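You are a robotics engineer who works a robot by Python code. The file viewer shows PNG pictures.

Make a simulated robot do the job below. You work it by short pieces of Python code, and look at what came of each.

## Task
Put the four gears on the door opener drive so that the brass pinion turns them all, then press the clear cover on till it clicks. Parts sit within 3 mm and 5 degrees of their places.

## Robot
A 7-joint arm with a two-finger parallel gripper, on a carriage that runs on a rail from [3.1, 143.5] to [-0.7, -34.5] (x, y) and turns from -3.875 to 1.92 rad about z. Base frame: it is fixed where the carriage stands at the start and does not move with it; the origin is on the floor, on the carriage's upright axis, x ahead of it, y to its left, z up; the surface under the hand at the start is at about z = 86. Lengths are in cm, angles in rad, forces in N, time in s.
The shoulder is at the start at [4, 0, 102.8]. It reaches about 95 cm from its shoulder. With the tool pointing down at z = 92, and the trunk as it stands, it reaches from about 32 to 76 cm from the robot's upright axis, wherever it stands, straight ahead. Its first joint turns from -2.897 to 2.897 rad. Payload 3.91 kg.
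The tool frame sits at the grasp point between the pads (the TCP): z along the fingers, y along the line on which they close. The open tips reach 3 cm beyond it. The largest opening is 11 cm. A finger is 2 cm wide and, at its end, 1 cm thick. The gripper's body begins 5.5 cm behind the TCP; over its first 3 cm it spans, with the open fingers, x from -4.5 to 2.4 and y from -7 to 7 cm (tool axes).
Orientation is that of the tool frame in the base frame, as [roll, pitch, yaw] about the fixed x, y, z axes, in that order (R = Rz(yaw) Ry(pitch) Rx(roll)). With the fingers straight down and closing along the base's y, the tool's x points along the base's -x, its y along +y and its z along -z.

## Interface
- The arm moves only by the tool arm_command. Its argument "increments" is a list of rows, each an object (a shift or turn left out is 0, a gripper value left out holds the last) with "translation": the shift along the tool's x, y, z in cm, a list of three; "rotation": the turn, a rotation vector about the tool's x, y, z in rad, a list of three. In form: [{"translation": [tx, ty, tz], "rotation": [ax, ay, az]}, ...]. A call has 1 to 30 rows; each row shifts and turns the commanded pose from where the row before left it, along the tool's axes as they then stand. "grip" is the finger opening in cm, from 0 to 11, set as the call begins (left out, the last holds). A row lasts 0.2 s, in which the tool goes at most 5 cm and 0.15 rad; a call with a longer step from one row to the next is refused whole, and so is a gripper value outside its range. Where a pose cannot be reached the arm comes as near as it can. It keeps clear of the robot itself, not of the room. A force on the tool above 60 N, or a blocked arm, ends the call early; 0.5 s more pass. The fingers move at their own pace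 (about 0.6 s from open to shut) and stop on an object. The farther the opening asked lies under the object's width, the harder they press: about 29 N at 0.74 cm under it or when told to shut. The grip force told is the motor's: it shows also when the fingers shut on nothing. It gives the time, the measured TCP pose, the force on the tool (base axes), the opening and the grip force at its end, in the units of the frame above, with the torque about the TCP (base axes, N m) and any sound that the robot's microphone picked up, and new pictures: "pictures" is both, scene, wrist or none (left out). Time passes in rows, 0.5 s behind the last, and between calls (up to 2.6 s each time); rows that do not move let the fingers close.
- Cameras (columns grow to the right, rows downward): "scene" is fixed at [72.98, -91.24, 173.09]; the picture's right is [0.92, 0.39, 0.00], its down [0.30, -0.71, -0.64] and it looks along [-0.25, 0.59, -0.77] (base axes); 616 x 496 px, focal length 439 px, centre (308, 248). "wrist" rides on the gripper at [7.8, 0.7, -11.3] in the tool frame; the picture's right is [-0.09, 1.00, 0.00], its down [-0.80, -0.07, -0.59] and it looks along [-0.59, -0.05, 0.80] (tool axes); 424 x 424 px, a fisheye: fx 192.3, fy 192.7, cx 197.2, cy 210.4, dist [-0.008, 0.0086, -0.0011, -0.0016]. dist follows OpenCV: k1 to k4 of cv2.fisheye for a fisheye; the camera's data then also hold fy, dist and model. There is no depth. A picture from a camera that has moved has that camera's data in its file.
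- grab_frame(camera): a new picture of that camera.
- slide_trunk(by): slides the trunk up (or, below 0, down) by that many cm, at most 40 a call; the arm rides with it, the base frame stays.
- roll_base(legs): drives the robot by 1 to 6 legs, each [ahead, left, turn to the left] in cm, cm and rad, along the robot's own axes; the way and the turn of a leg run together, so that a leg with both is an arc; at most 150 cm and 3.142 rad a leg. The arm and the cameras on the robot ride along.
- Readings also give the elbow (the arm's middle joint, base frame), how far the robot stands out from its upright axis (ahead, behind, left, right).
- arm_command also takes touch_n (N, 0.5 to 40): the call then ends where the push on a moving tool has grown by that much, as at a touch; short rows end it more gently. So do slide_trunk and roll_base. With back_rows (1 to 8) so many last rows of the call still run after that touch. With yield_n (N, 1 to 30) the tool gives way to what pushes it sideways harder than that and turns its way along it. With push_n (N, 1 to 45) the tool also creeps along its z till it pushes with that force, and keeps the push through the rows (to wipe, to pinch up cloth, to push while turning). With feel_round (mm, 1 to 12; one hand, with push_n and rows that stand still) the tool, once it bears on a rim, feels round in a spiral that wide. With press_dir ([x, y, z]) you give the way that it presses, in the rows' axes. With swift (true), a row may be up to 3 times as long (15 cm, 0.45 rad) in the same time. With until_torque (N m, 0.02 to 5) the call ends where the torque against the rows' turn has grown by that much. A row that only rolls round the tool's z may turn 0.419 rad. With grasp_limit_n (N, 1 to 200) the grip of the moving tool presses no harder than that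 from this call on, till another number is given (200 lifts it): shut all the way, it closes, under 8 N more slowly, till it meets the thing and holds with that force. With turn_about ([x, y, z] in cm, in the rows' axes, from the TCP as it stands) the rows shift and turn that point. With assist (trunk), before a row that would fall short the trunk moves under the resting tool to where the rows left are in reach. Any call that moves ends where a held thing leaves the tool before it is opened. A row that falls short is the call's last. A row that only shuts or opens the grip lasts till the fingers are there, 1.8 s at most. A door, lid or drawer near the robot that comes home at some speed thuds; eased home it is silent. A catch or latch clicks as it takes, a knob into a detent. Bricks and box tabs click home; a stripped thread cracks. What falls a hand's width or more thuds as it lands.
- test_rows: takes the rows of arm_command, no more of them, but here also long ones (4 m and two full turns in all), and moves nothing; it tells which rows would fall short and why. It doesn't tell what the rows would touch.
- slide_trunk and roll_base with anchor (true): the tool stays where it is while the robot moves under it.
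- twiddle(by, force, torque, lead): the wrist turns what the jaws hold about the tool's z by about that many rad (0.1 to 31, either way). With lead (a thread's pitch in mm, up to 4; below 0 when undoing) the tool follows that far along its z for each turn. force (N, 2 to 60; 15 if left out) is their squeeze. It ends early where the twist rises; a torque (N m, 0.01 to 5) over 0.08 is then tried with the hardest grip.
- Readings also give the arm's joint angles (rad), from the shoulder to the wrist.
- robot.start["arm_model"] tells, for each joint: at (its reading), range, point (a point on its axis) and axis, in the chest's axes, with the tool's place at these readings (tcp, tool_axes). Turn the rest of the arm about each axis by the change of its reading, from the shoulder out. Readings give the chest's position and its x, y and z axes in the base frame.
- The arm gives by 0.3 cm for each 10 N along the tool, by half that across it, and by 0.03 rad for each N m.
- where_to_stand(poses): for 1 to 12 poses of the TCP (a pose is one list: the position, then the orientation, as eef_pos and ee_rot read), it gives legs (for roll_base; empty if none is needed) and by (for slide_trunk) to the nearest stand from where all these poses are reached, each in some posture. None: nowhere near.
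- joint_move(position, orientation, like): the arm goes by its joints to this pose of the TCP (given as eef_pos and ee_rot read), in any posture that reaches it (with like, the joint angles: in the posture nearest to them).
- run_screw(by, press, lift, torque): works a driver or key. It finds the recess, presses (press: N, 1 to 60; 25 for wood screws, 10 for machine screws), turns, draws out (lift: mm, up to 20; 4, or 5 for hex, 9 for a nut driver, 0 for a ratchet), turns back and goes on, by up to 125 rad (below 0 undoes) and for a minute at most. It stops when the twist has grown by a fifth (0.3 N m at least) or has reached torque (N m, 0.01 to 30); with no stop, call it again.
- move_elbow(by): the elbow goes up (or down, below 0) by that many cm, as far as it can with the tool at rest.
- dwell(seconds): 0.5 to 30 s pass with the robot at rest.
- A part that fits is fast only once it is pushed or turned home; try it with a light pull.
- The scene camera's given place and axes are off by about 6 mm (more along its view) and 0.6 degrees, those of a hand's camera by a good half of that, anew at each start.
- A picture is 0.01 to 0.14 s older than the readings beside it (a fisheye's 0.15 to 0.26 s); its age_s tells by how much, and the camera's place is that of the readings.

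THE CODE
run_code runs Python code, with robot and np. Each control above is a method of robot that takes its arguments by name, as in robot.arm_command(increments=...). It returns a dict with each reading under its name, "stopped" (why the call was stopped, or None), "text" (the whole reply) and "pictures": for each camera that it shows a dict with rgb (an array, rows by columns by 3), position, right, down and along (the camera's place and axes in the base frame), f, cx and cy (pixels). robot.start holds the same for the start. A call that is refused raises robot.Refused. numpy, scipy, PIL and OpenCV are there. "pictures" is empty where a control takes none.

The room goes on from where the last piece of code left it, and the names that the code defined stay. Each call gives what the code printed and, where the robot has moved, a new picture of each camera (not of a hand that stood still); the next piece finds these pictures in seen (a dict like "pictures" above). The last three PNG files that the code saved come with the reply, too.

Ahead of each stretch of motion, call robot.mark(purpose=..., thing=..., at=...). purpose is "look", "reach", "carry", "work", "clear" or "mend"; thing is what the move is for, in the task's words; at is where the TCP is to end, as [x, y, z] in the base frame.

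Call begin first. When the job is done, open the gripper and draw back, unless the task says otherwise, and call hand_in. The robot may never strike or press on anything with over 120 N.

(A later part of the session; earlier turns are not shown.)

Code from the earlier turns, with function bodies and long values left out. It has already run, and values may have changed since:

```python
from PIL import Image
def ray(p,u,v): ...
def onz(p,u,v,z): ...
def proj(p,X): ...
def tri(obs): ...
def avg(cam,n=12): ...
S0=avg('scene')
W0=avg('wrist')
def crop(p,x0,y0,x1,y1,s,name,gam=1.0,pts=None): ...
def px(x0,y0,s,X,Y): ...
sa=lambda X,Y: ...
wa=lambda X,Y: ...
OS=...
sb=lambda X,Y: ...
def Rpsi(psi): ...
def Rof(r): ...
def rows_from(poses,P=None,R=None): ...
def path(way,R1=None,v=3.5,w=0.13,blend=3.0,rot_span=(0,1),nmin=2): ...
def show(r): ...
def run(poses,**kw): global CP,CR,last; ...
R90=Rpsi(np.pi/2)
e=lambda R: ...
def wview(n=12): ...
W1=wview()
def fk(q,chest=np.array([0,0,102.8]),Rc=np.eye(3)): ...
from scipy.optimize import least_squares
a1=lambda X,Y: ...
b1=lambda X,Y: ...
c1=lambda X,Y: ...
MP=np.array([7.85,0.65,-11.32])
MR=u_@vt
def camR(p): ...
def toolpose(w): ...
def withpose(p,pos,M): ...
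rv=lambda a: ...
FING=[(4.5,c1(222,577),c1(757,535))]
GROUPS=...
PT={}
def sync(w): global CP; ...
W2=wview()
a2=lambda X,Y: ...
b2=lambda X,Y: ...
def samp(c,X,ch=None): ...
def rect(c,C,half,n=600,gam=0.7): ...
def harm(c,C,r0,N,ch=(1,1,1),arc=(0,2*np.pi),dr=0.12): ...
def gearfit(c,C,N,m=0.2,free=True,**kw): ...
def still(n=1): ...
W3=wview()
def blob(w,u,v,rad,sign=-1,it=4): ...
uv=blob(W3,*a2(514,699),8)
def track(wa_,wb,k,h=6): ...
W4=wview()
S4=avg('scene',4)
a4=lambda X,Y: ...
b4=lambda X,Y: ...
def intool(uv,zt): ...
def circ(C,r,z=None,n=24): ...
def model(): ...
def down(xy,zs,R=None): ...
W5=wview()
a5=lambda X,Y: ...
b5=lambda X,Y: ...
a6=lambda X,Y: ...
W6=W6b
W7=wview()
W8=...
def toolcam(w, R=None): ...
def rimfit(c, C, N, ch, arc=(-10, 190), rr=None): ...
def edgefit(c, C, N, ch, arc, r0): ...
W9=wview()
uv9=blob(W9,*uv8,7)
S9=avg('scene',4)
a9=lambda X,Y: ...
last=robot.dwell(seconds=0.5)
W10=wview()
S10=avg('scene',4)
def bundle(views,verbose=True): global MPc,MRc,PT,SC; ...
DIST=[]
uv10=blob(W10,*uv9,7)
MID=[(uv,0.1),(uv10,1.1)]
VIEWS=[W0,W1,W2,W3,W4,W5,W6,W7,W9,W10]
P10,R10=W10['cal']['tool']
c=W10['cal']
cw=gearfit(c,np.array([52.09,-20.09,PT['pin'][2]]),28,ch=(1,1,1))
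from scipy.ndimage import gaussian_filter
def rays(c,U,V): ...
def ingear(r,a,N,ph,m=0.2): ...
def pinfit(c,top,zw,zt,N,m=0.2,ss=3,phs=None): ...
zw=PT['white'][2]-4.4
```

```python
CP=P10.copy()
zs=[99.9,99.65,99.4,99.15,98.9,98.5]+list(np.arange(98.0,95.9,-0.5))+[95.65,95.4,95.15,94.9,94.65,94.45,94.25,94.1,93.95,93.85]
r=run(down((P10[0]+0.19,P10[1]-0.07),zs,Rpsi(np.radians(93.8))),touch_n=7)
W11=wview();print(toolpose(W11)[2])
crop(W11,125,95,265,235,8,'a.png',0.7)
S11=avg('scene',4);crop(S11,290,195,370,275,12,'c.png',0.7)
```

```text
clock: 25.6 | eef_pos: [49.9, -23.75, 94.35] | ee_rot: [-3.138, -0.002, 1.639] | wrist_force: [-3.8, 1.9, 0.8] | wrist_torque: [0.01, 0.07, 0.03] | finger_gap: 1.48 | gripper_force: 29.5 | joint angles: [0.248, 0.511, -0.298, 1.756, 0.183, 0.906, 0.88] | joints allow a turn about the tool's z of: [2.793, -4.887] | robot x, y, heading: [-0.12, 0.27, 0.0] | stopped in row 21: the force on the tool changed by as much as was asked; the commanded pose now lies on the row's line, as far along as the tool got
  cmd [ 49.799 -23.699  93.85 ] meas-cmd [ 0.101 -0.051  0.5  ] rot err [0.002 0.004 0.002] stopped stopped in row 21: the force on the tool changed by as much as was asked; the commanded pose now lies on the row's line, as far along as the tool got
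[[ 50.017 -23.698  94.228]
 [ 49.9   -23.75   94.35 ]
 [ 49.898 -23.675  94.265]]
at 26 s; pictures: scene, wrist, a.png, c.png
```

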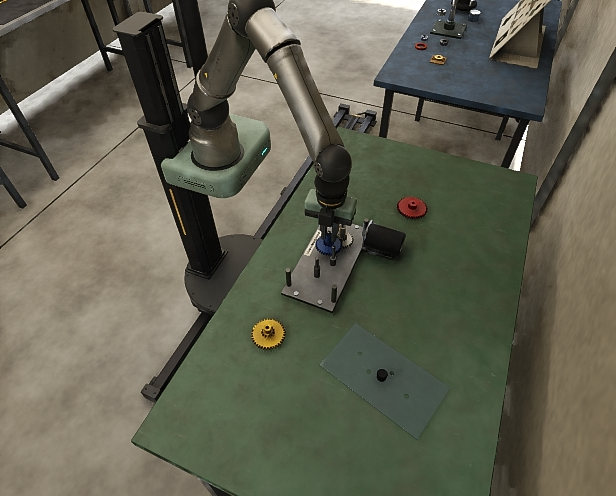

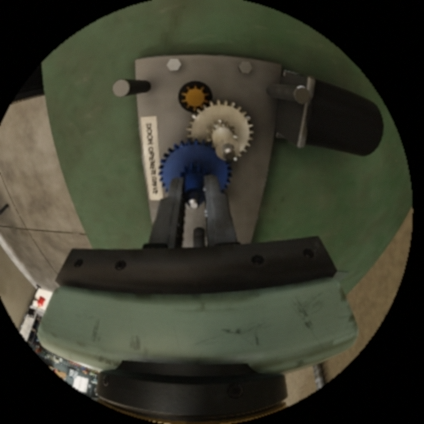

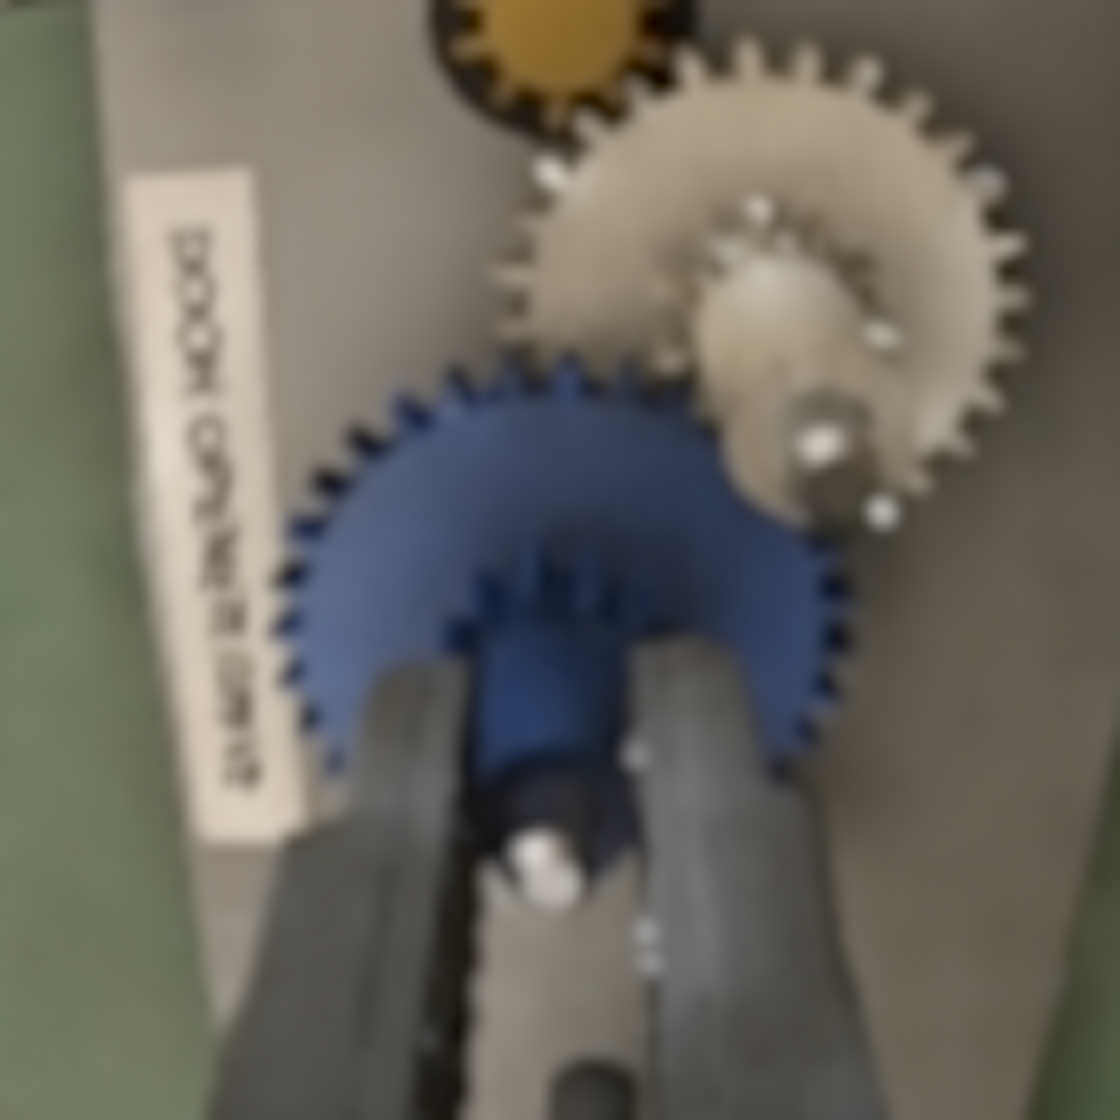

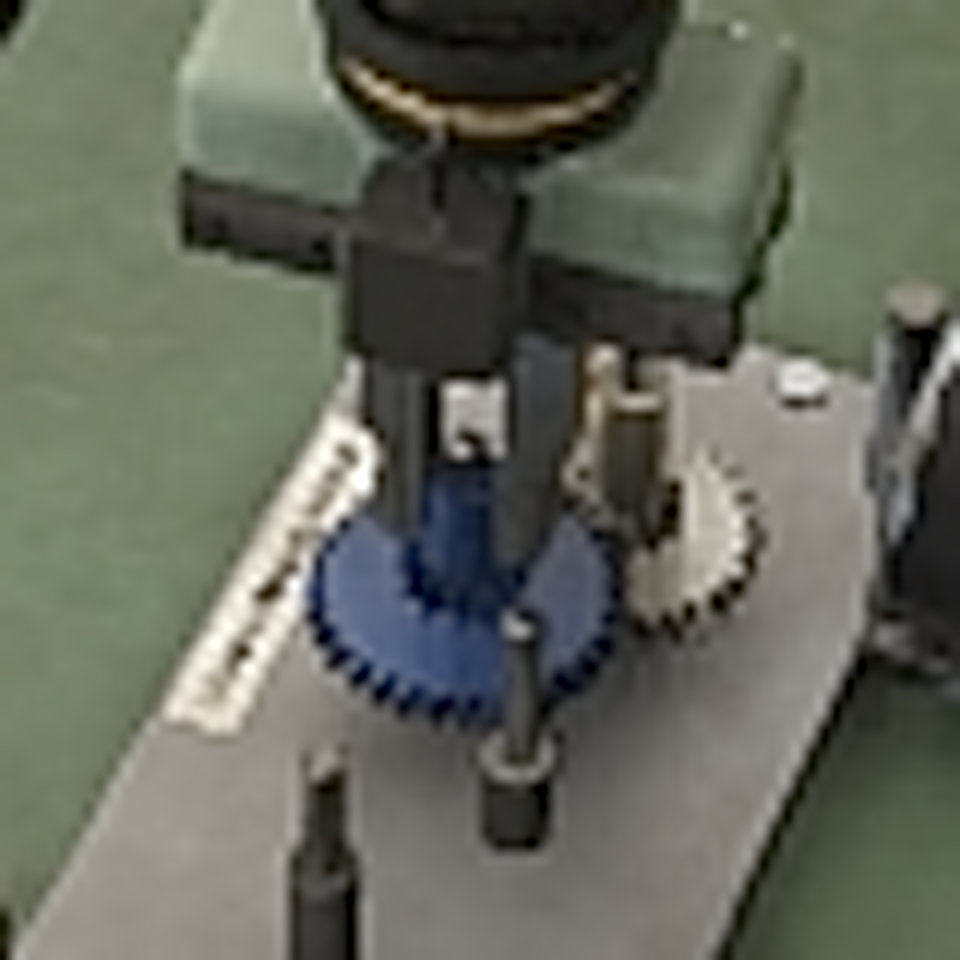

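```python
CP=np.array([49.95,-23.72,94.28])
Y=onz(SC,*OS['yellow'],89.62);print(Y)
robot.mark(purpose='clear',thing='blue gear',at=[49.95,-23.72,100.0])
r=run(still(1),grip=4.0)
robot.mark(purpose='reach',thing='yellow gear',at=[float(Y[0]),float(Y[1]),91.6])
ps=path([[CP[0],CP[1],101.5],[Y[0],Y[1],96.5]],R90,blend=4,v=4.2,rot_span=(0.2,1))
r=run(ps+ps[-1:])
W12=wview();print(toolpose(W12)[2])
crop(W12,125,95,265,235,8,'a.png',0.8)
S12=avg('scene',4);crop(S12,290,200,370,280,12,'c.png',0.7)
```

```text
[ 45.864 -50.882  89.62 ]
clock: 26.5 | eef_pos: [49.9, -23.74, 94.35] | ee_rot: [3.141, 0.0, 1.639] | wrist_force: [-0.8, -0.6, -0.1] | mean force: [-0.62, -0.02, 0.24] | wrist_torque: [0.0, 0.01, 0.01] | finger_gap: 3.97 | gripper_force: 0.1 | joint angles: [0.246, 0.508, -0.298, 1.759, 0.183, 0.901, 0.878] | joints allow a turn about the tool's z of: [2.793, -4.887] | robot x, y, heading: [-0.12, 0.27, 0.0]
  cmd [ 49.95 -23.72  94.28] meas-cmd [-0.05 -0.02  0.07] rot err [ 0.    -0.001  0.002] stopped None
clock: 28.9 | eef_pos: [46.02, -50.95, 96.39] | ee_rot: [-3.141, -0.001, 1.573] | wrist_force: [-0.1, 0.7, -0.2] | wrist_torque: [0.02, 0.02, 0.0] | finger_gap: 3.97 | gripper_force: 0.0 | joint angles: [0.714, 0.862, -0.335, 1.072, 0.267, 1.248, 0.543] | joints allow a turn about the tool's z of: [2.793, -4.014] | robot x, y, heading: [-0.12, 0.27, 0.0]
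  cmd [ 45.864 -50.882  96.5  ] meas-cmd [ 0.156 -0.068 -0.11 ] rot err [0.001 0.001 0.002] stopped None
[[ 46.071 -51.043  96.351]
 [ 46.02  -50.95   96.39 ]
 [ 45.955 -50.938  96.325]]
at 29 s; pictures: scene, wrist, a.png, c.png
```

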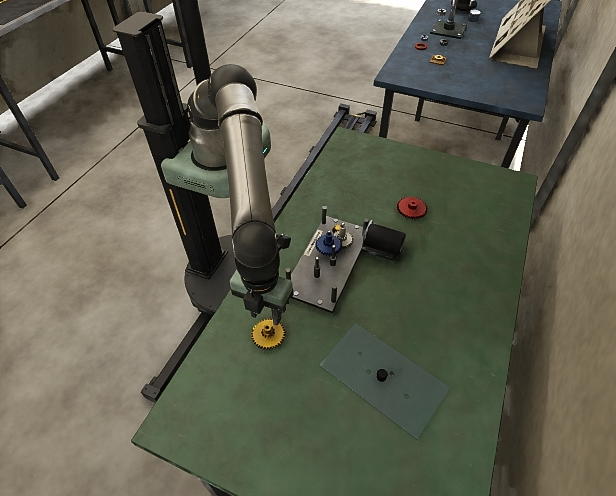

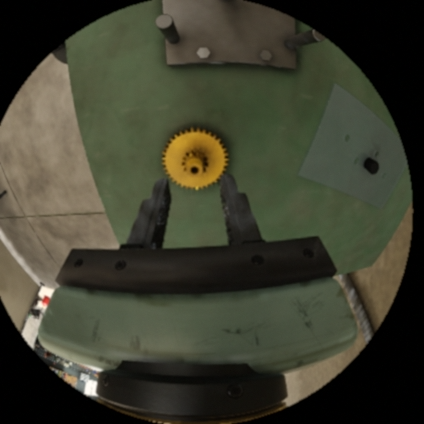

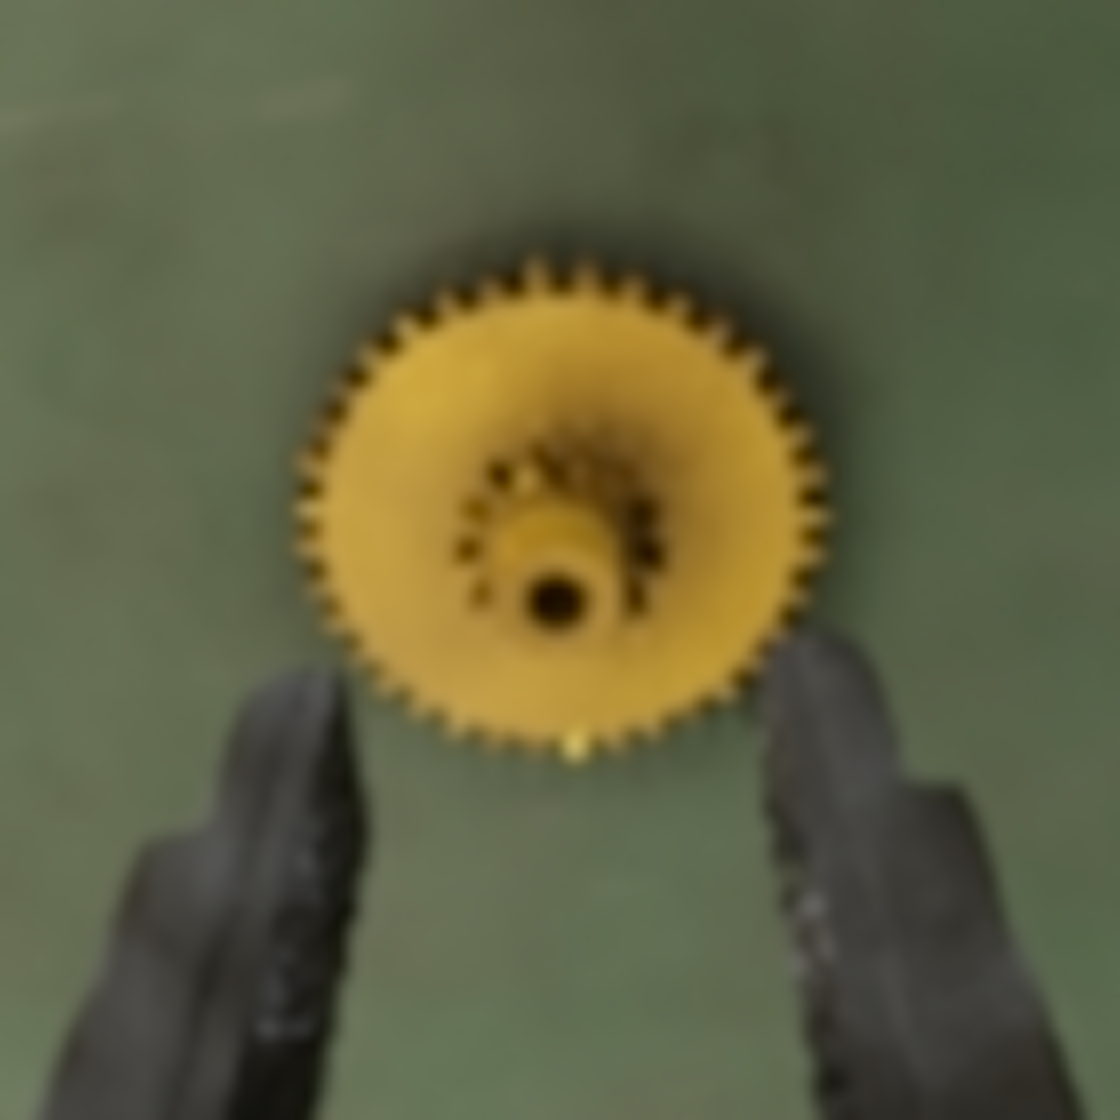

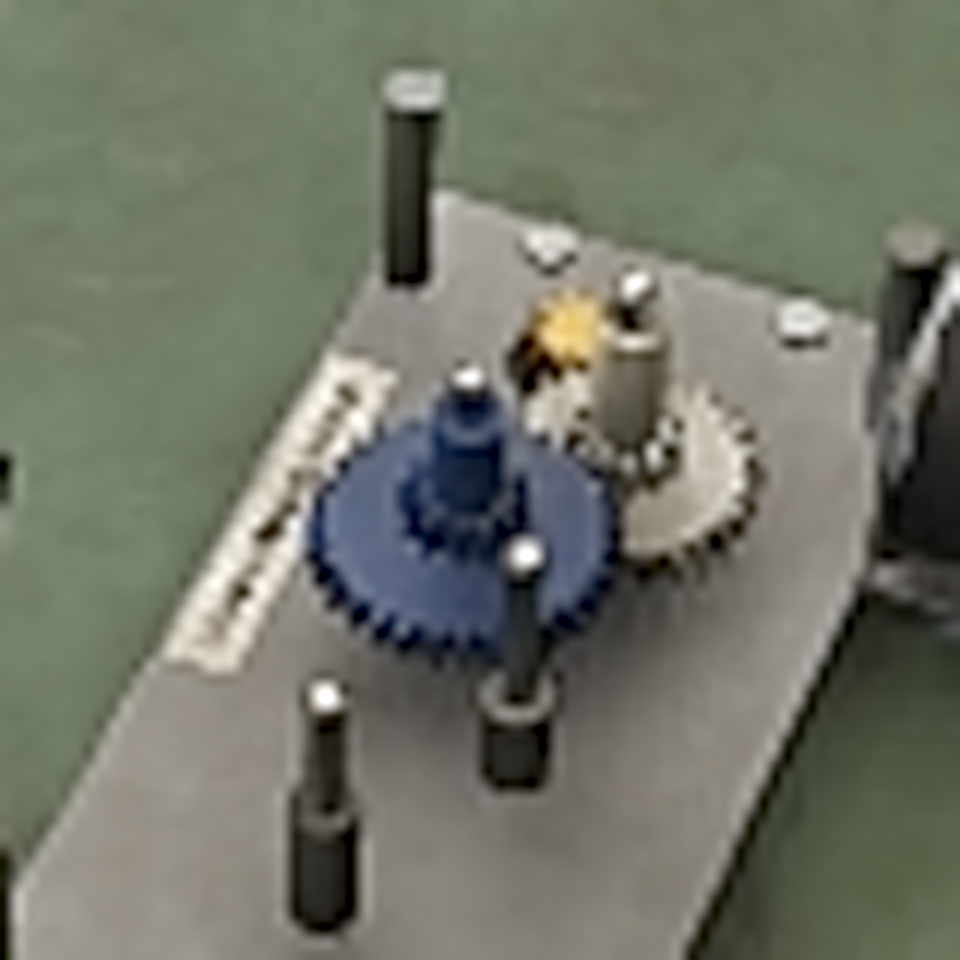

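```python
a12=lambda X,Y:px(125,95,8,X,Y)
W12['obs']={'yellow':blob(W12,*a12(556,601),6)}
crop(W12,145,0,335,85,6,'a.png',0.6)
crop(W12,290,75,420,220,8,'b.png',0.7)
crop(W11,100,45,320,215,5,'c.png',0.7)
VIEWS=[W0,W1,W2,W3,W4,W5,W6,W7,W9,W10,W12];bundle(VIEWS,None);print(PT['yellow'],PT['white'],W12['cal']['tool'][0])
zw=PT['white'][2]-4.4
for N in range(34,39): print(N,gearfit(W12['cal'],np.r_[PT['yellow'][:2],zw],N,ch=(1,0,-1)))
for N in(11,12,13,14): print(N,[pinfit(W12['cal'],PT['yellow'],zw,zw+dz,N) for dz in(0.6,0.8,1.0,1.2)])
```

```text
[ 45.955 -51.212  90.266] [ 39.118 -28.114  91.836] [ 46.031 -50.973  96.353]
34 (array([ 45.977, -51.134,  87.436]), 5.25, 2.2)
35 (array([ 45.827, -51.259,  87.436]), -4.53, 2.5)
36 (array([ 45.924, -51.394,  87.436]), -0.72, 3.6)
37 (array([ 46.062, -51.478,  87.436]), 3.49, 2.2)
38 (array([ 45.935, -51.12 ,  87.436]), 4.0, 1.4)
11 [(8.47, 7.27), (8.44, 5.45), (8.44, 5.45), (8.69, 5.45)]
12 [(8.23, 20.0), (8.23, 16.67), (8.01, 13.33), (7.6, 11.67)]
13 [(7.96, 1.54), (8.12, 0.0), (8.47, 26.15), (8.44, 10.77)]
14 [(8.5, 4.29), (8.75, 4.29), (9.14, 7.14), (9.24, 7.14)]
at 29 s; pictures: a.png, b.png, c.png
```

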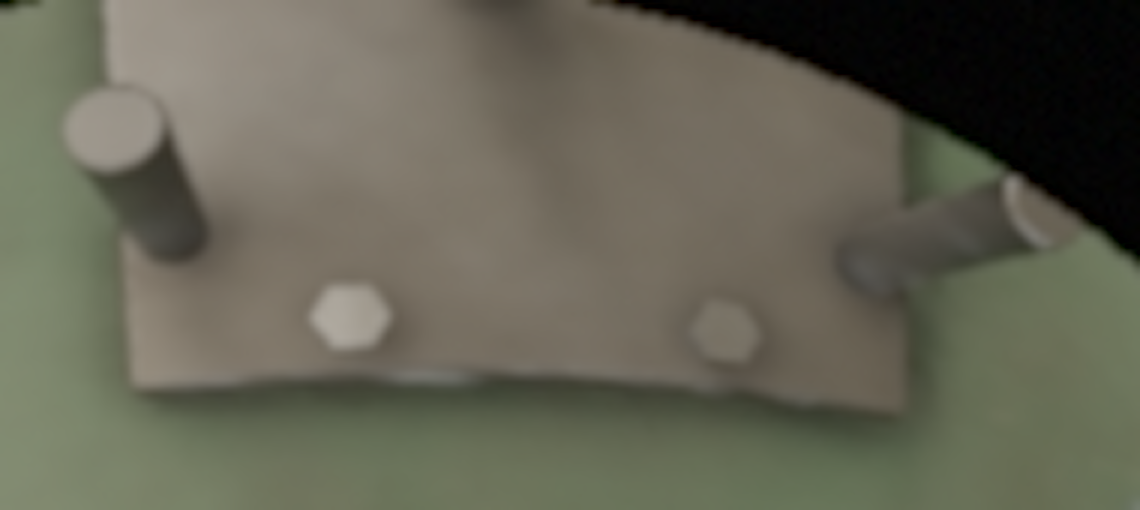

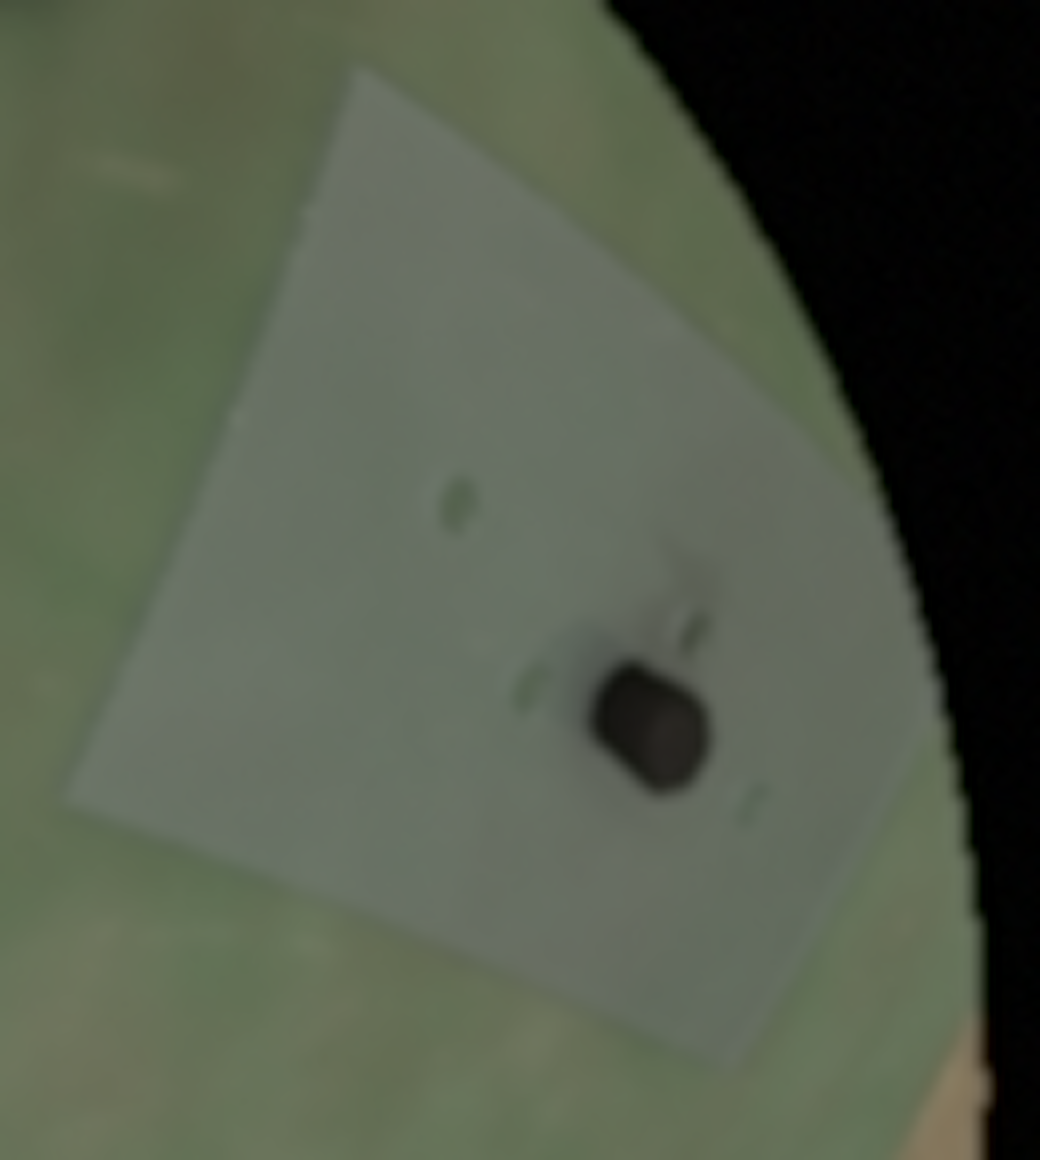

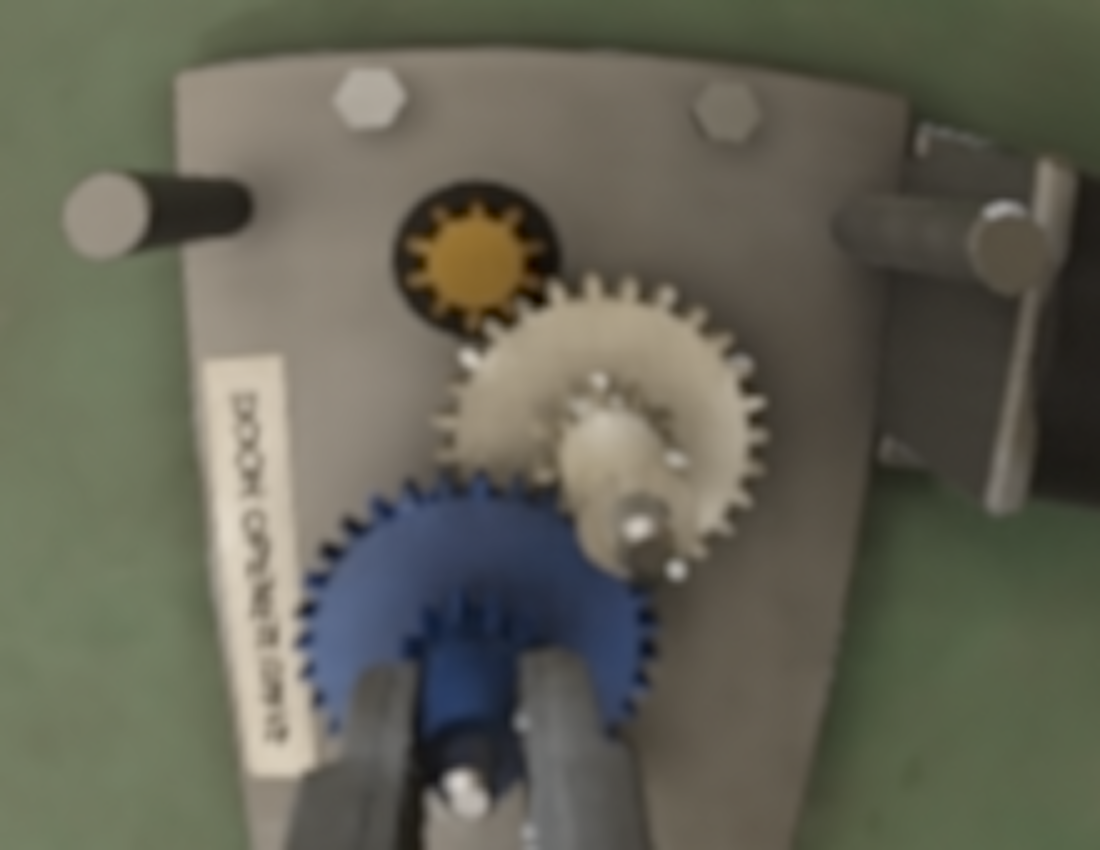

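```python
p12=lambda X,Y:px(145,0,6,X,Y);q12=lambda X,Y:px(290,75,8,X,Y);p11=lambda X,Y:px(100,45,5,X,Y)
W12['obs'].update({'pA':p12(115,128),'bA':p12(351,317),'bB':p12(726,330),'cA':p12(132,387),'cB':p12(906,414),'c1':q12(359,63),'c4':q12(66,802),'c3':q12(735,1072),'h1':q12(460,506),'h2':q12(531,688),'h3':q12(694,634),'h4':q12(754,807),'knob':q12(672,738)})
W11['obs']={'pC':p11(107,214),'bC':p11(370,98),'bD':p11(728,112),'pin':p11(476,264),'pD':p11(1008,252),'lab4':p11(201,359),'lab3':p11(282,354),'cC':p11(174,75),'lab1':p11(251,778)}
VIEWS=[W0,W1,W2,W3,W4,W5,W6,W7,W9,W10,W11,W12];bundle(VIEWS);print(W11['cal']['tool'][0],W12['cal']['tool'][0])
zw=PT['white'][2]-4.4
print(gearfit(W12['cal'],np.r_[PT['yellow'][:2],zw],36,ch=(1,0,-1)))
print(gearfit(W11['cal'],np.r_[PT['s1'][:2],PT['pin'][2]],28))
```

```text
0 rms 0.19 {} 
1 rms 0.41 {'cC': (0.6, 0.2), 'pA': (-0.3, 0.6), 'lab1': (0.6, 0.1), 'lab2': (-0.0, -1.0), 'lab3': (-0.8, -0.9)} [ 0.023 -0.018  0.062 -0.    -0.001  0.   ]
2 rms 0.25 {'bC': (-0.7, -0.2)} [-0.061 -0.054  0.187 -0.002  0.004 -0.002]
3 rms 0.19 {} [-0.16  -0.098  0.065 -0.     0.002  0.   ]
4 rms 0.29 {'lab1': (-0.4, 0.8)} [-0.071 -0.026 -0.05  -0.     0.001  0.   ]
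5 rms 0.19 {} [ 0.059  0.09   0.032 -0.001  0.001  0.   ]
6 rms 0.32 {'lab1': (0.7, -0.6), 'cC': (-0.3, 0.6)} [ 0.039 -0.043 -0.023 -0.    -0.    -0.001]
7 rms 0.01 {} [ 0.038 -0.114  0.035 -0.001 -0.    -0.   ]
8 rms 0.01 {} [-0.023 -0.044  0.029 -0.     0.    -0.   ]
9 rms 0.19 {} [ 0.024  0.179 -0.014  0.003 -0.    -0.003]
10 rms 0.31 {'bD': (0.1, -0.8), 's1': (-0.6, 0.1)} [ 0.048 -0.009 -0.004  0.    -0.001 -0.   ]
11 rms 0.22 {} [-0.053  0.018 -0.036 -0.    -0.     0.001]
12 rms 0.15 {} [0.008 0.162 0.038 0.001 0.    0.   ]
scene [-0.618 -0.635  0.922 -0.002  0.002 -0.012] 
mount [-0.063  0.24   0.318  0.002 -0.01  -0.006  0.756  2.998  0.178] 
 sd [0.093 0.041 0.25  0.002 0.002 0.002 0.148 0.098 0.058]
bA [ 47.667 -39.573  87.79 ] [0.051 0.076 0.264]
bB [ 53.702 -39.649  87.786] [0.053 0.076 0.264]
bC [ 48.249 -13.781  87.79 ] [0.049 0.076 0.264]
bD [ 54.278 -13.92   87.784] [0.05  0.079 0.264]
bh [ 49.613 -23.68   99.08 ] [0.046 0.086 0.26 ]
blue [45.988  7.981 90.574] [0.093 0.146 0.283]
c1 [ 62.942 -41.292  86.764] [0.075 0.086 0.269]
c2 [ 85.638 -48.435  86.767] [0.152 0.13  0.27 ]
c3 [ 81.757 -60.814  86.775] [0.149 0.136 0.27 ]
c4 [ 59.134 -53.753  86.77 ] [0.075 0.103 0.269]
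cA [ 44.124 -40.375  87.386] [0.055 0.077 0.265]
cB [ 57.184 -40.678  87.388] [0.065 0.083 0.265]
cC [ 44.766 -12.781  87.383] [0.062 0.085 0.264]
h1 [ 66.226 -48.11   86.775] [0.09  0.098 0.269]
h2 [ 69.162 -51.32   86.77 ] [0.101 0.106 0.269]
h3 [ 73.768 -49.846  86.769] [0.115 0.109 0.269]
h4 [ 77.82  -53.474  86.779] [0.13 0.12 0.27]
knob [ 71.947 -51.374  88.405] [0.111 0.108 0.272]
lab1 [ 44.61  -27.739  87.397] [0.048 0.074 0.265]
lab2 [ 46.263 -27.8    87.392] [0.055 0.075 0.265]
lab3 [ 46.419 -18.398  87.408] [0.048 0.073 0.264]
lab4 [ 44.824 -18.372  87.383] [0.048 0.073 0.264]
pA [ 44.999 -37.635  93.037] [0.051 0.071 0.258]
pB [ 56.46  -37.944  93.039] [0.068 0.081 0.258]
pC [ 45.487 -15.489  93.06 ] [0.048 0.077 0.257]
pD [ 56.964 -15.757  93.044] [0.053 0.082 0.258]
pin [ 50.    -16.798  88.59 ] [0.044 0.073 0.26 ]
red [66.101 -0.405 88.628] [0.116 0.189 0.305]
s1 [ 52.147 -19.965  94.032] [0.043 0.075 0.256]
s2 [ 49.803 -23.715  94.04 ] [0.05  0.072 0.256]
s3 [ 52.48  -27.766  94.038] [0.055 0.07  0.256]
s4 [ 50.103 -32.549  94.036] [0.054 0.072 0.256]
white [ 39.054 -28.135  91.636] [0.049 0.069 0.265]
yellow [ 45.892 -51.21   89.658] [0.056 0.094 0.277]
[ 49.885 -23.69   94.245] [ 46.023 -50.815  96.394]
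(array([ 45.892, -51.184,  87.236]), -0.71, 3.6)
(array([ 52.149, -19.995,  88.59 ]), 5.13, 28.6)
at 29 s; pictures: none, as the robot has not moved
```

```python
def fingers(P,R,g):
    return np.array([P+R@np.array([x,s*(g/2+t),3.0]) for x in(-0.7,0.7) for s in(-1,1) for t in(0,1.0)])
P12,R12=W12['cal']['tool']
A=crop(S12,240,295,295,355,16,None,0.6,proj(SC,fingers(P12,R12,3.97)))
Image.fromarray(A).save('a.png')
P10,R10=W10['cal']['tool'];P4,R4=W4['cal']['tool']
A=crop(S10,312,200,346,245,16,None,0.55,proj(SC,fingers(P10,R10,1.5)));B=crop(S4,326,190,360,235,16,None,0.6,proj(SC,fingers(P4,R4,1.5)))
Image.fromarray(np.hstack([A,B])).save('b.png')
```

```text
at 29 s; pictures: a.png, b.png
```

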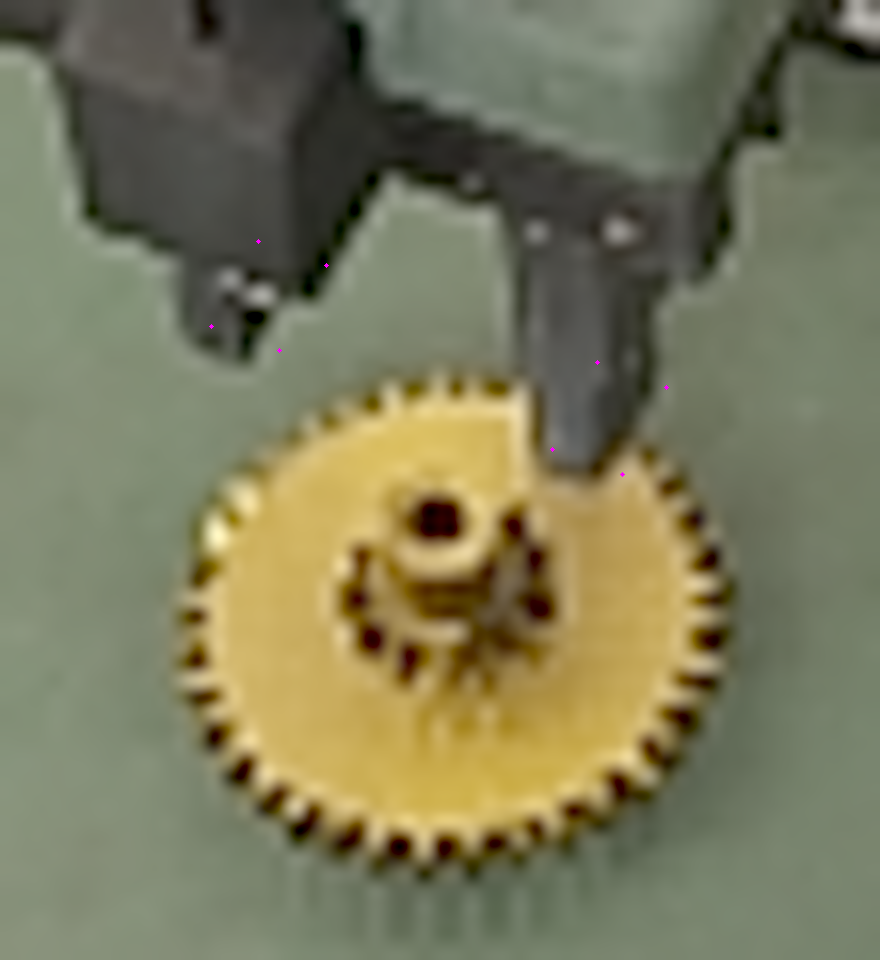

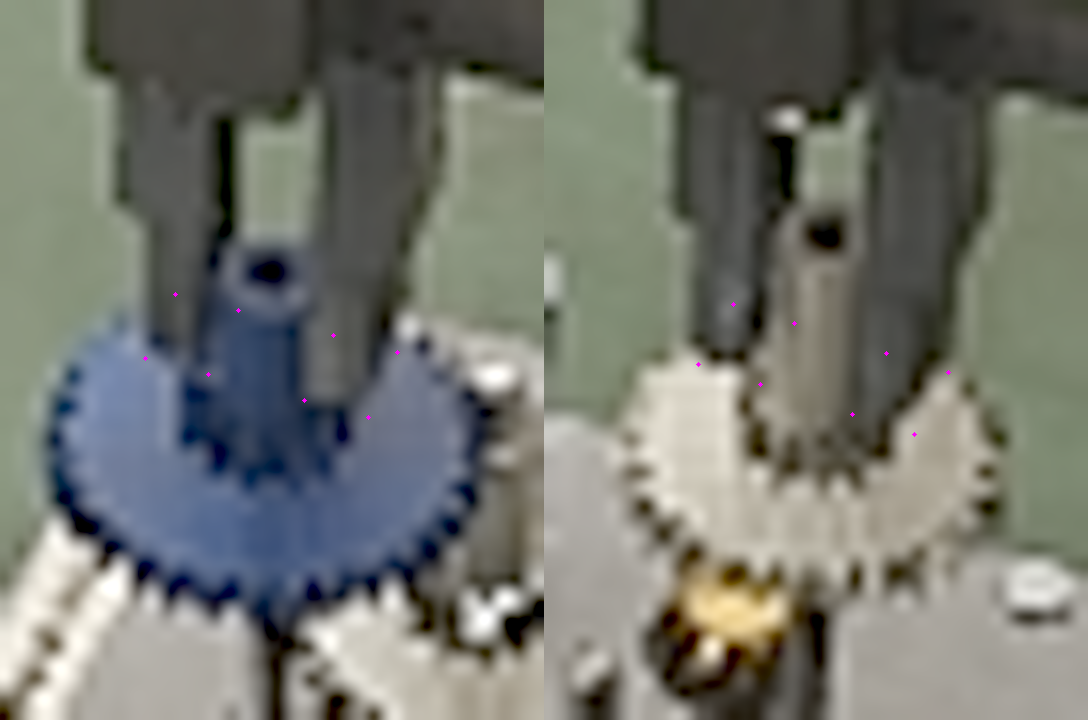

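```python
CP=np.array([46.0,-50.96,96.36])
ps=path([[45.89,-51.2,91.5]],v=2.0)
r=run(ps+ps[-1:])
W13=wview();print(toolpose(W13)[2])
uv13=blob(W13,194,190,7);print(uv13,intool(uv13,1.82))
crop(W13,125,105,265,245,8,'a.png',0.8)
S13=avg('scene',4);crop(S13,240,295,295,355,16,'c.png',0.6)
if np.abs(intool(uv13,1.82)[:2]).max()<0.3:
    r=run(still(2),grip=0)
    W14=wview();print(toolpose(W14)[2]);uv14=blob(W14,*uv13,7);print(uv14,intool(uv14,1.82))
    crop(W14,125,105,265,245,8,'b.png',0.8)
    for w in(W13,W14): print(gearfit(toolcam(w),np.array([0,0,-4.24]),36,ch=(1,0,-1),arc=np.radians([-10,190])))
```

```text
clock: 30.1 | eef_pos: [45.86, -51.06, 91.3] | ee_rot: [-3.141, 0.001, 1.575] | wrist_force: [0.1, -0.5, 0.6] | wrist_torque: [0.02, 0.02, 0.01] | finger_gap: 3.97 | gripper_force: 0.0 | joint angles: [0.716, 0.908, -0.325, 1.127, 0.278, 1.148, 0.531] | joints allow a turn about the tool's z of: [2.793, -4.014] | robot x, y, heading: [-0.12, 0.27, 0.0]
  cmd [ 45.89 -51.2   91.5 ] meas-cmd [-0.03  0.14 -0.2 ] rot err [-0.001  0.001  0.004] stopped None
[[ 45.933 -51.098  91.361]
 [ 45.86  -51.06   91.3  ]
 [ 45.777 -51.054  91.394]]
(195.4387255215564, 188.95178842180013) [0.229 0.118 1.82 ]
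clock: 30.8 | eef_pos: [45.86, -51.05, 91.35] | ee_rot: [3.141, 0.001, 1.567] | wrist_force: [-0.4, -0.7, 0.4] | mean force: [-0.2, 0.27, 0.54] | wrist_torque: [0.0, -0.04, 0.02] | finger_gap: 1.49 | gripper_force: 28.6 | joint angles: [0.714, 0.906, -0.326, 1.127, 0.281, 1.148, 0.538] | joints allow a turn about the tool's z of: [2.793, -4.014] | robot x, y, heading: [-0.12, 0.27, 0.0]
  cmd [ 45.89 -51.2   91.5 ] meas-cmd [-0.03  0.15 -0.15] rot err [-0.001 -0.001 -0.004] stopped None
[[ 45.981 -51.119  91.407]
 [ 45.86  -51.05   91.35 ]
 [ 45.907 -50.989  91.533]]
(193.83387338614438, 191.18532436341442) [ 0.037 -0.024  1.82 ]
(array([ 0.128,  0.204, -4.24 ]), -0.84, 5.9)
(array([-0.019,  0.068, -4.24 ]), -0.04, 7.2)
at 31 s; pictures: scene, wrist, a.png, c.png, b.png
```

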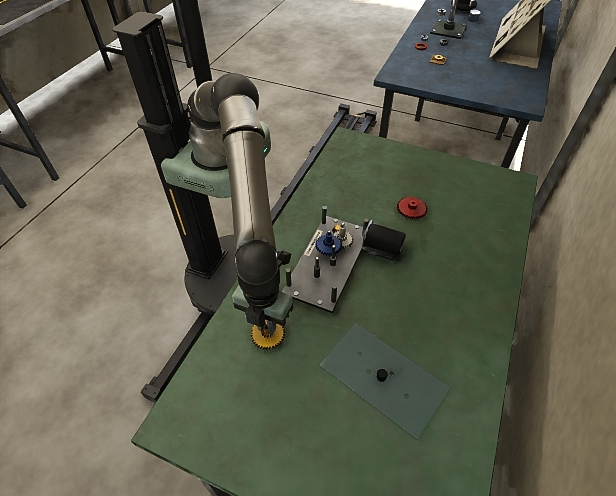

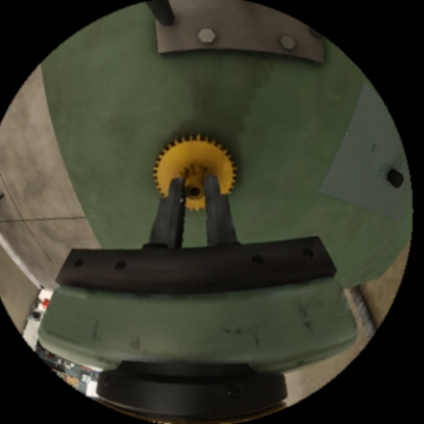

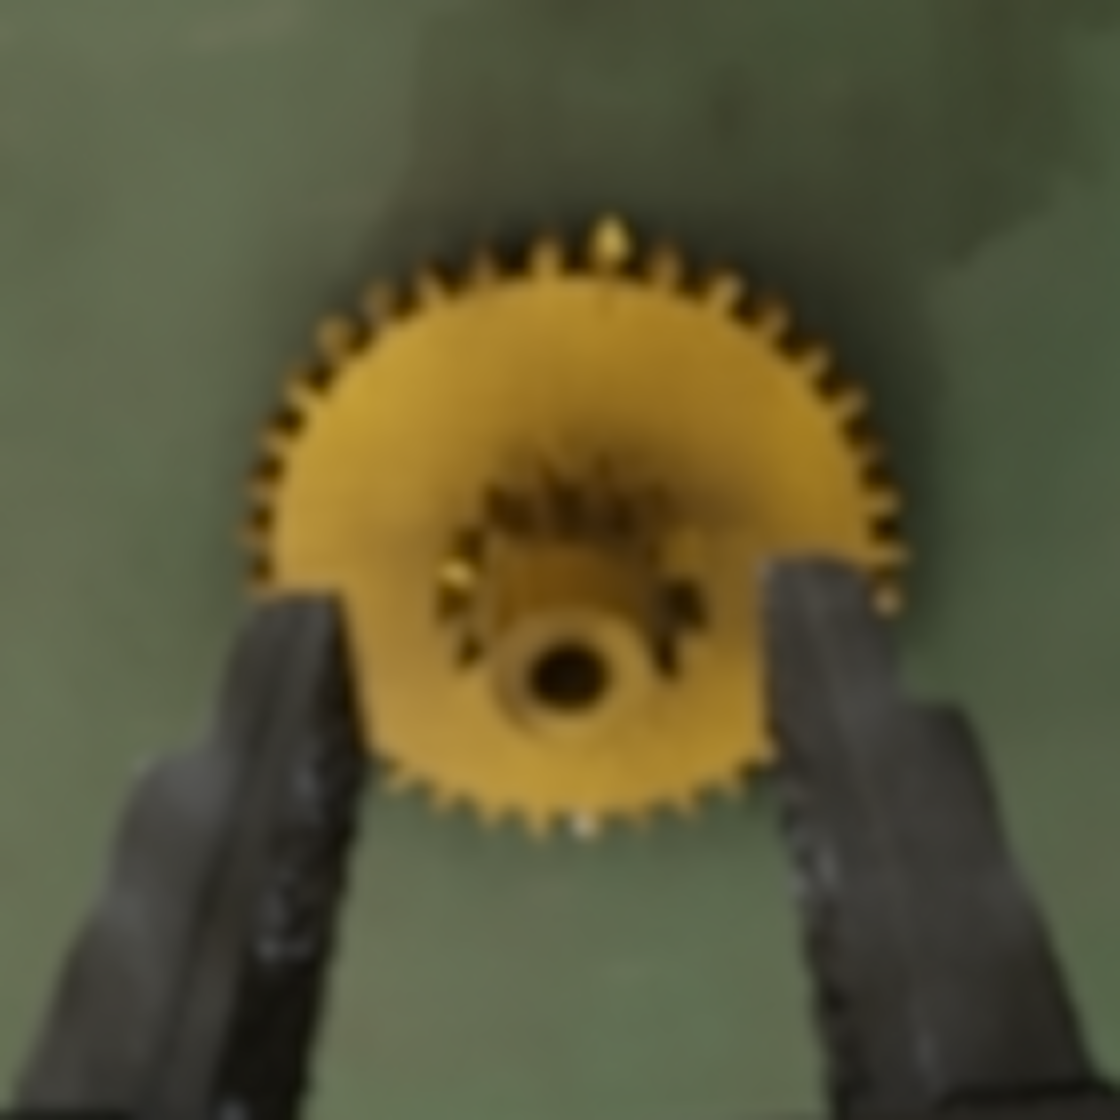

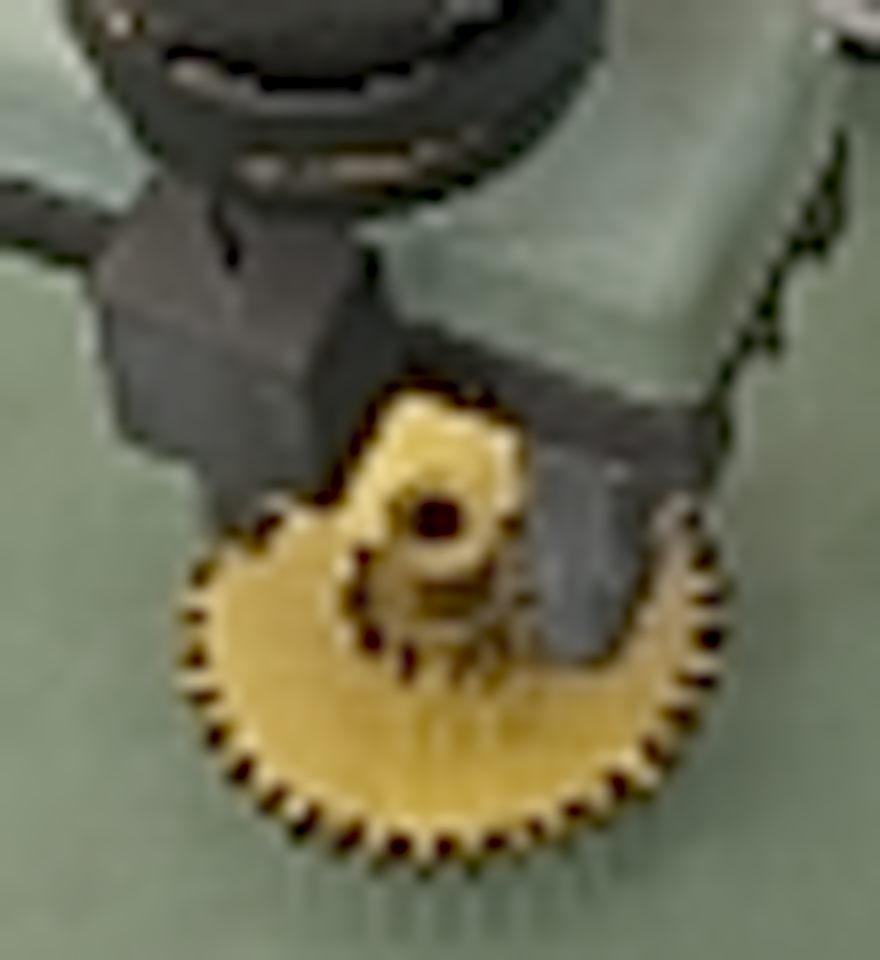

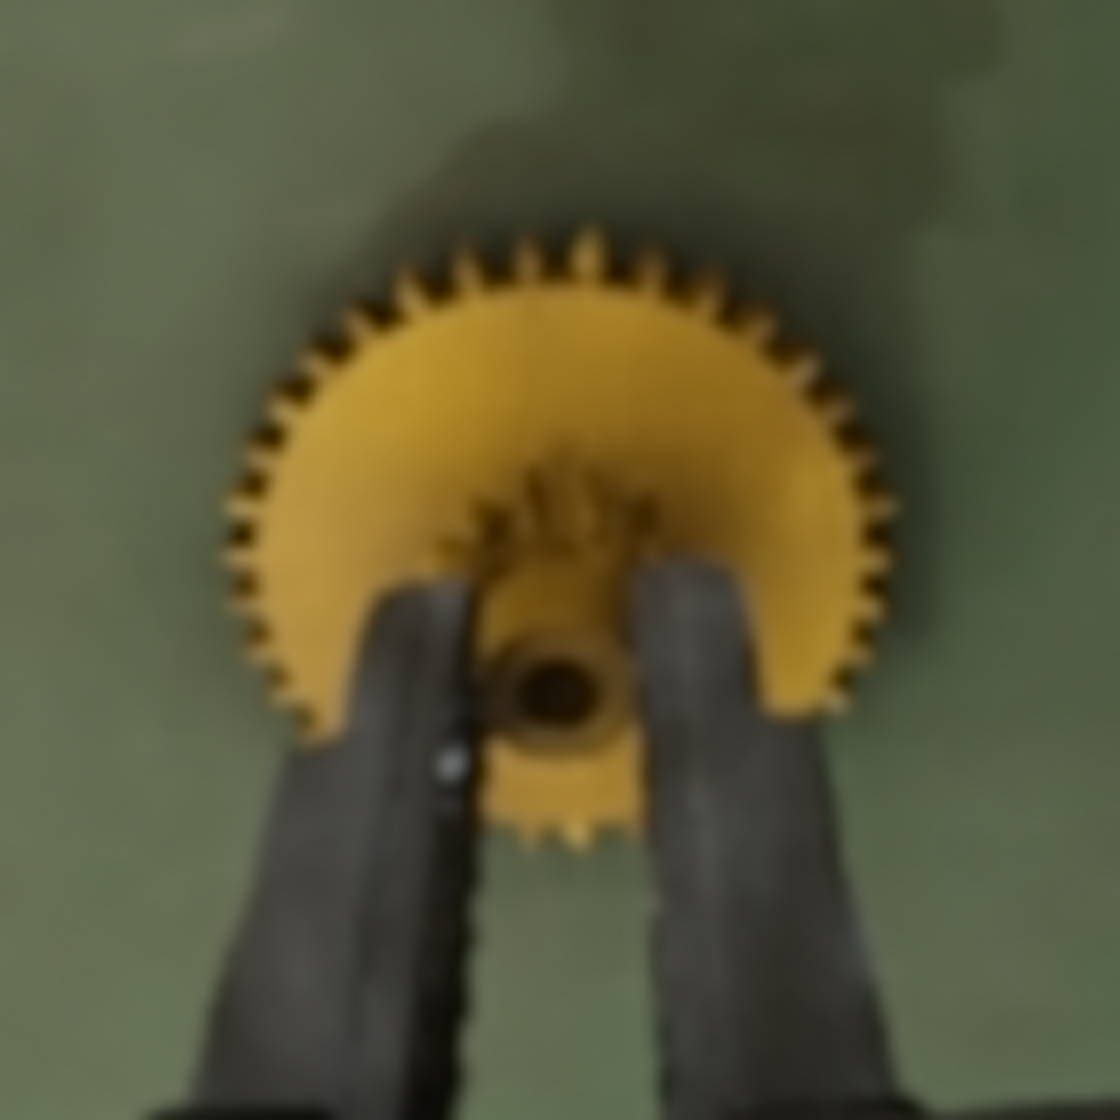

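```python
CP=np.array([45.86,-51.05,91.5])
robot.mark(purpose='carry',thing='yellow gear',at=[52.5,-27.78,94.8])
ps=path([[CP[0],CP[1],101.8],[52.5,-27.78,100.0]],Rpsi(np.radians(85.7)),blend=5,v=4.0,rot_span=(0.2,1))
r=run(ps+ps[-1:]*2)
W15=wview();print(toolpose(W15)[2])
uv15=blob(W15,*uv14,7);print(uv15,intool(uv15,1.77))
crop(W15,125,25,295,225,6,'a.png',0.6)
S15=avg('scene',4);crop(S15,295,195,375,275,12,'c.png',0.7)
```

```text
clock: 33.3 | eef_pos: [52.32, -27.94, 100.14] | ee_rot: [-3.14, -0.003, 1.496] | wrist_force: [-0.9, 0.1, -0.2] | mean force: [0.07, 0.26, -0.86] | wrist_torque: [0.01, -0.01, -0.01] | finger_gap: 1.49 | gripper_force: 29.2 | joint angles: [0.278, 0.541, -0.354, 1.532, 0.204, 1.107, 0.97] | joints allow a turn about the tool's z of: [2.618, -4.887] | robot x, y, heading: [-0.12, 0.27, 0.0]
  cmd [ 52.5  -27.78 100.  ] meas-cmd [-0.18 -0.16  0.14] rot err [0.003 0.001 0.   ] stopped None
[[ 52.212 -27.981 100.096]
 [ 52.32  -27.94  100.14 ]
 [ 52.226 -27.968 100.173]]
(193.93813055488826, 191.26134331545092) [ 0.06  -0.013  1.77 ]
at 33 s; pictures: scene, wrist, a.png, c.png
```

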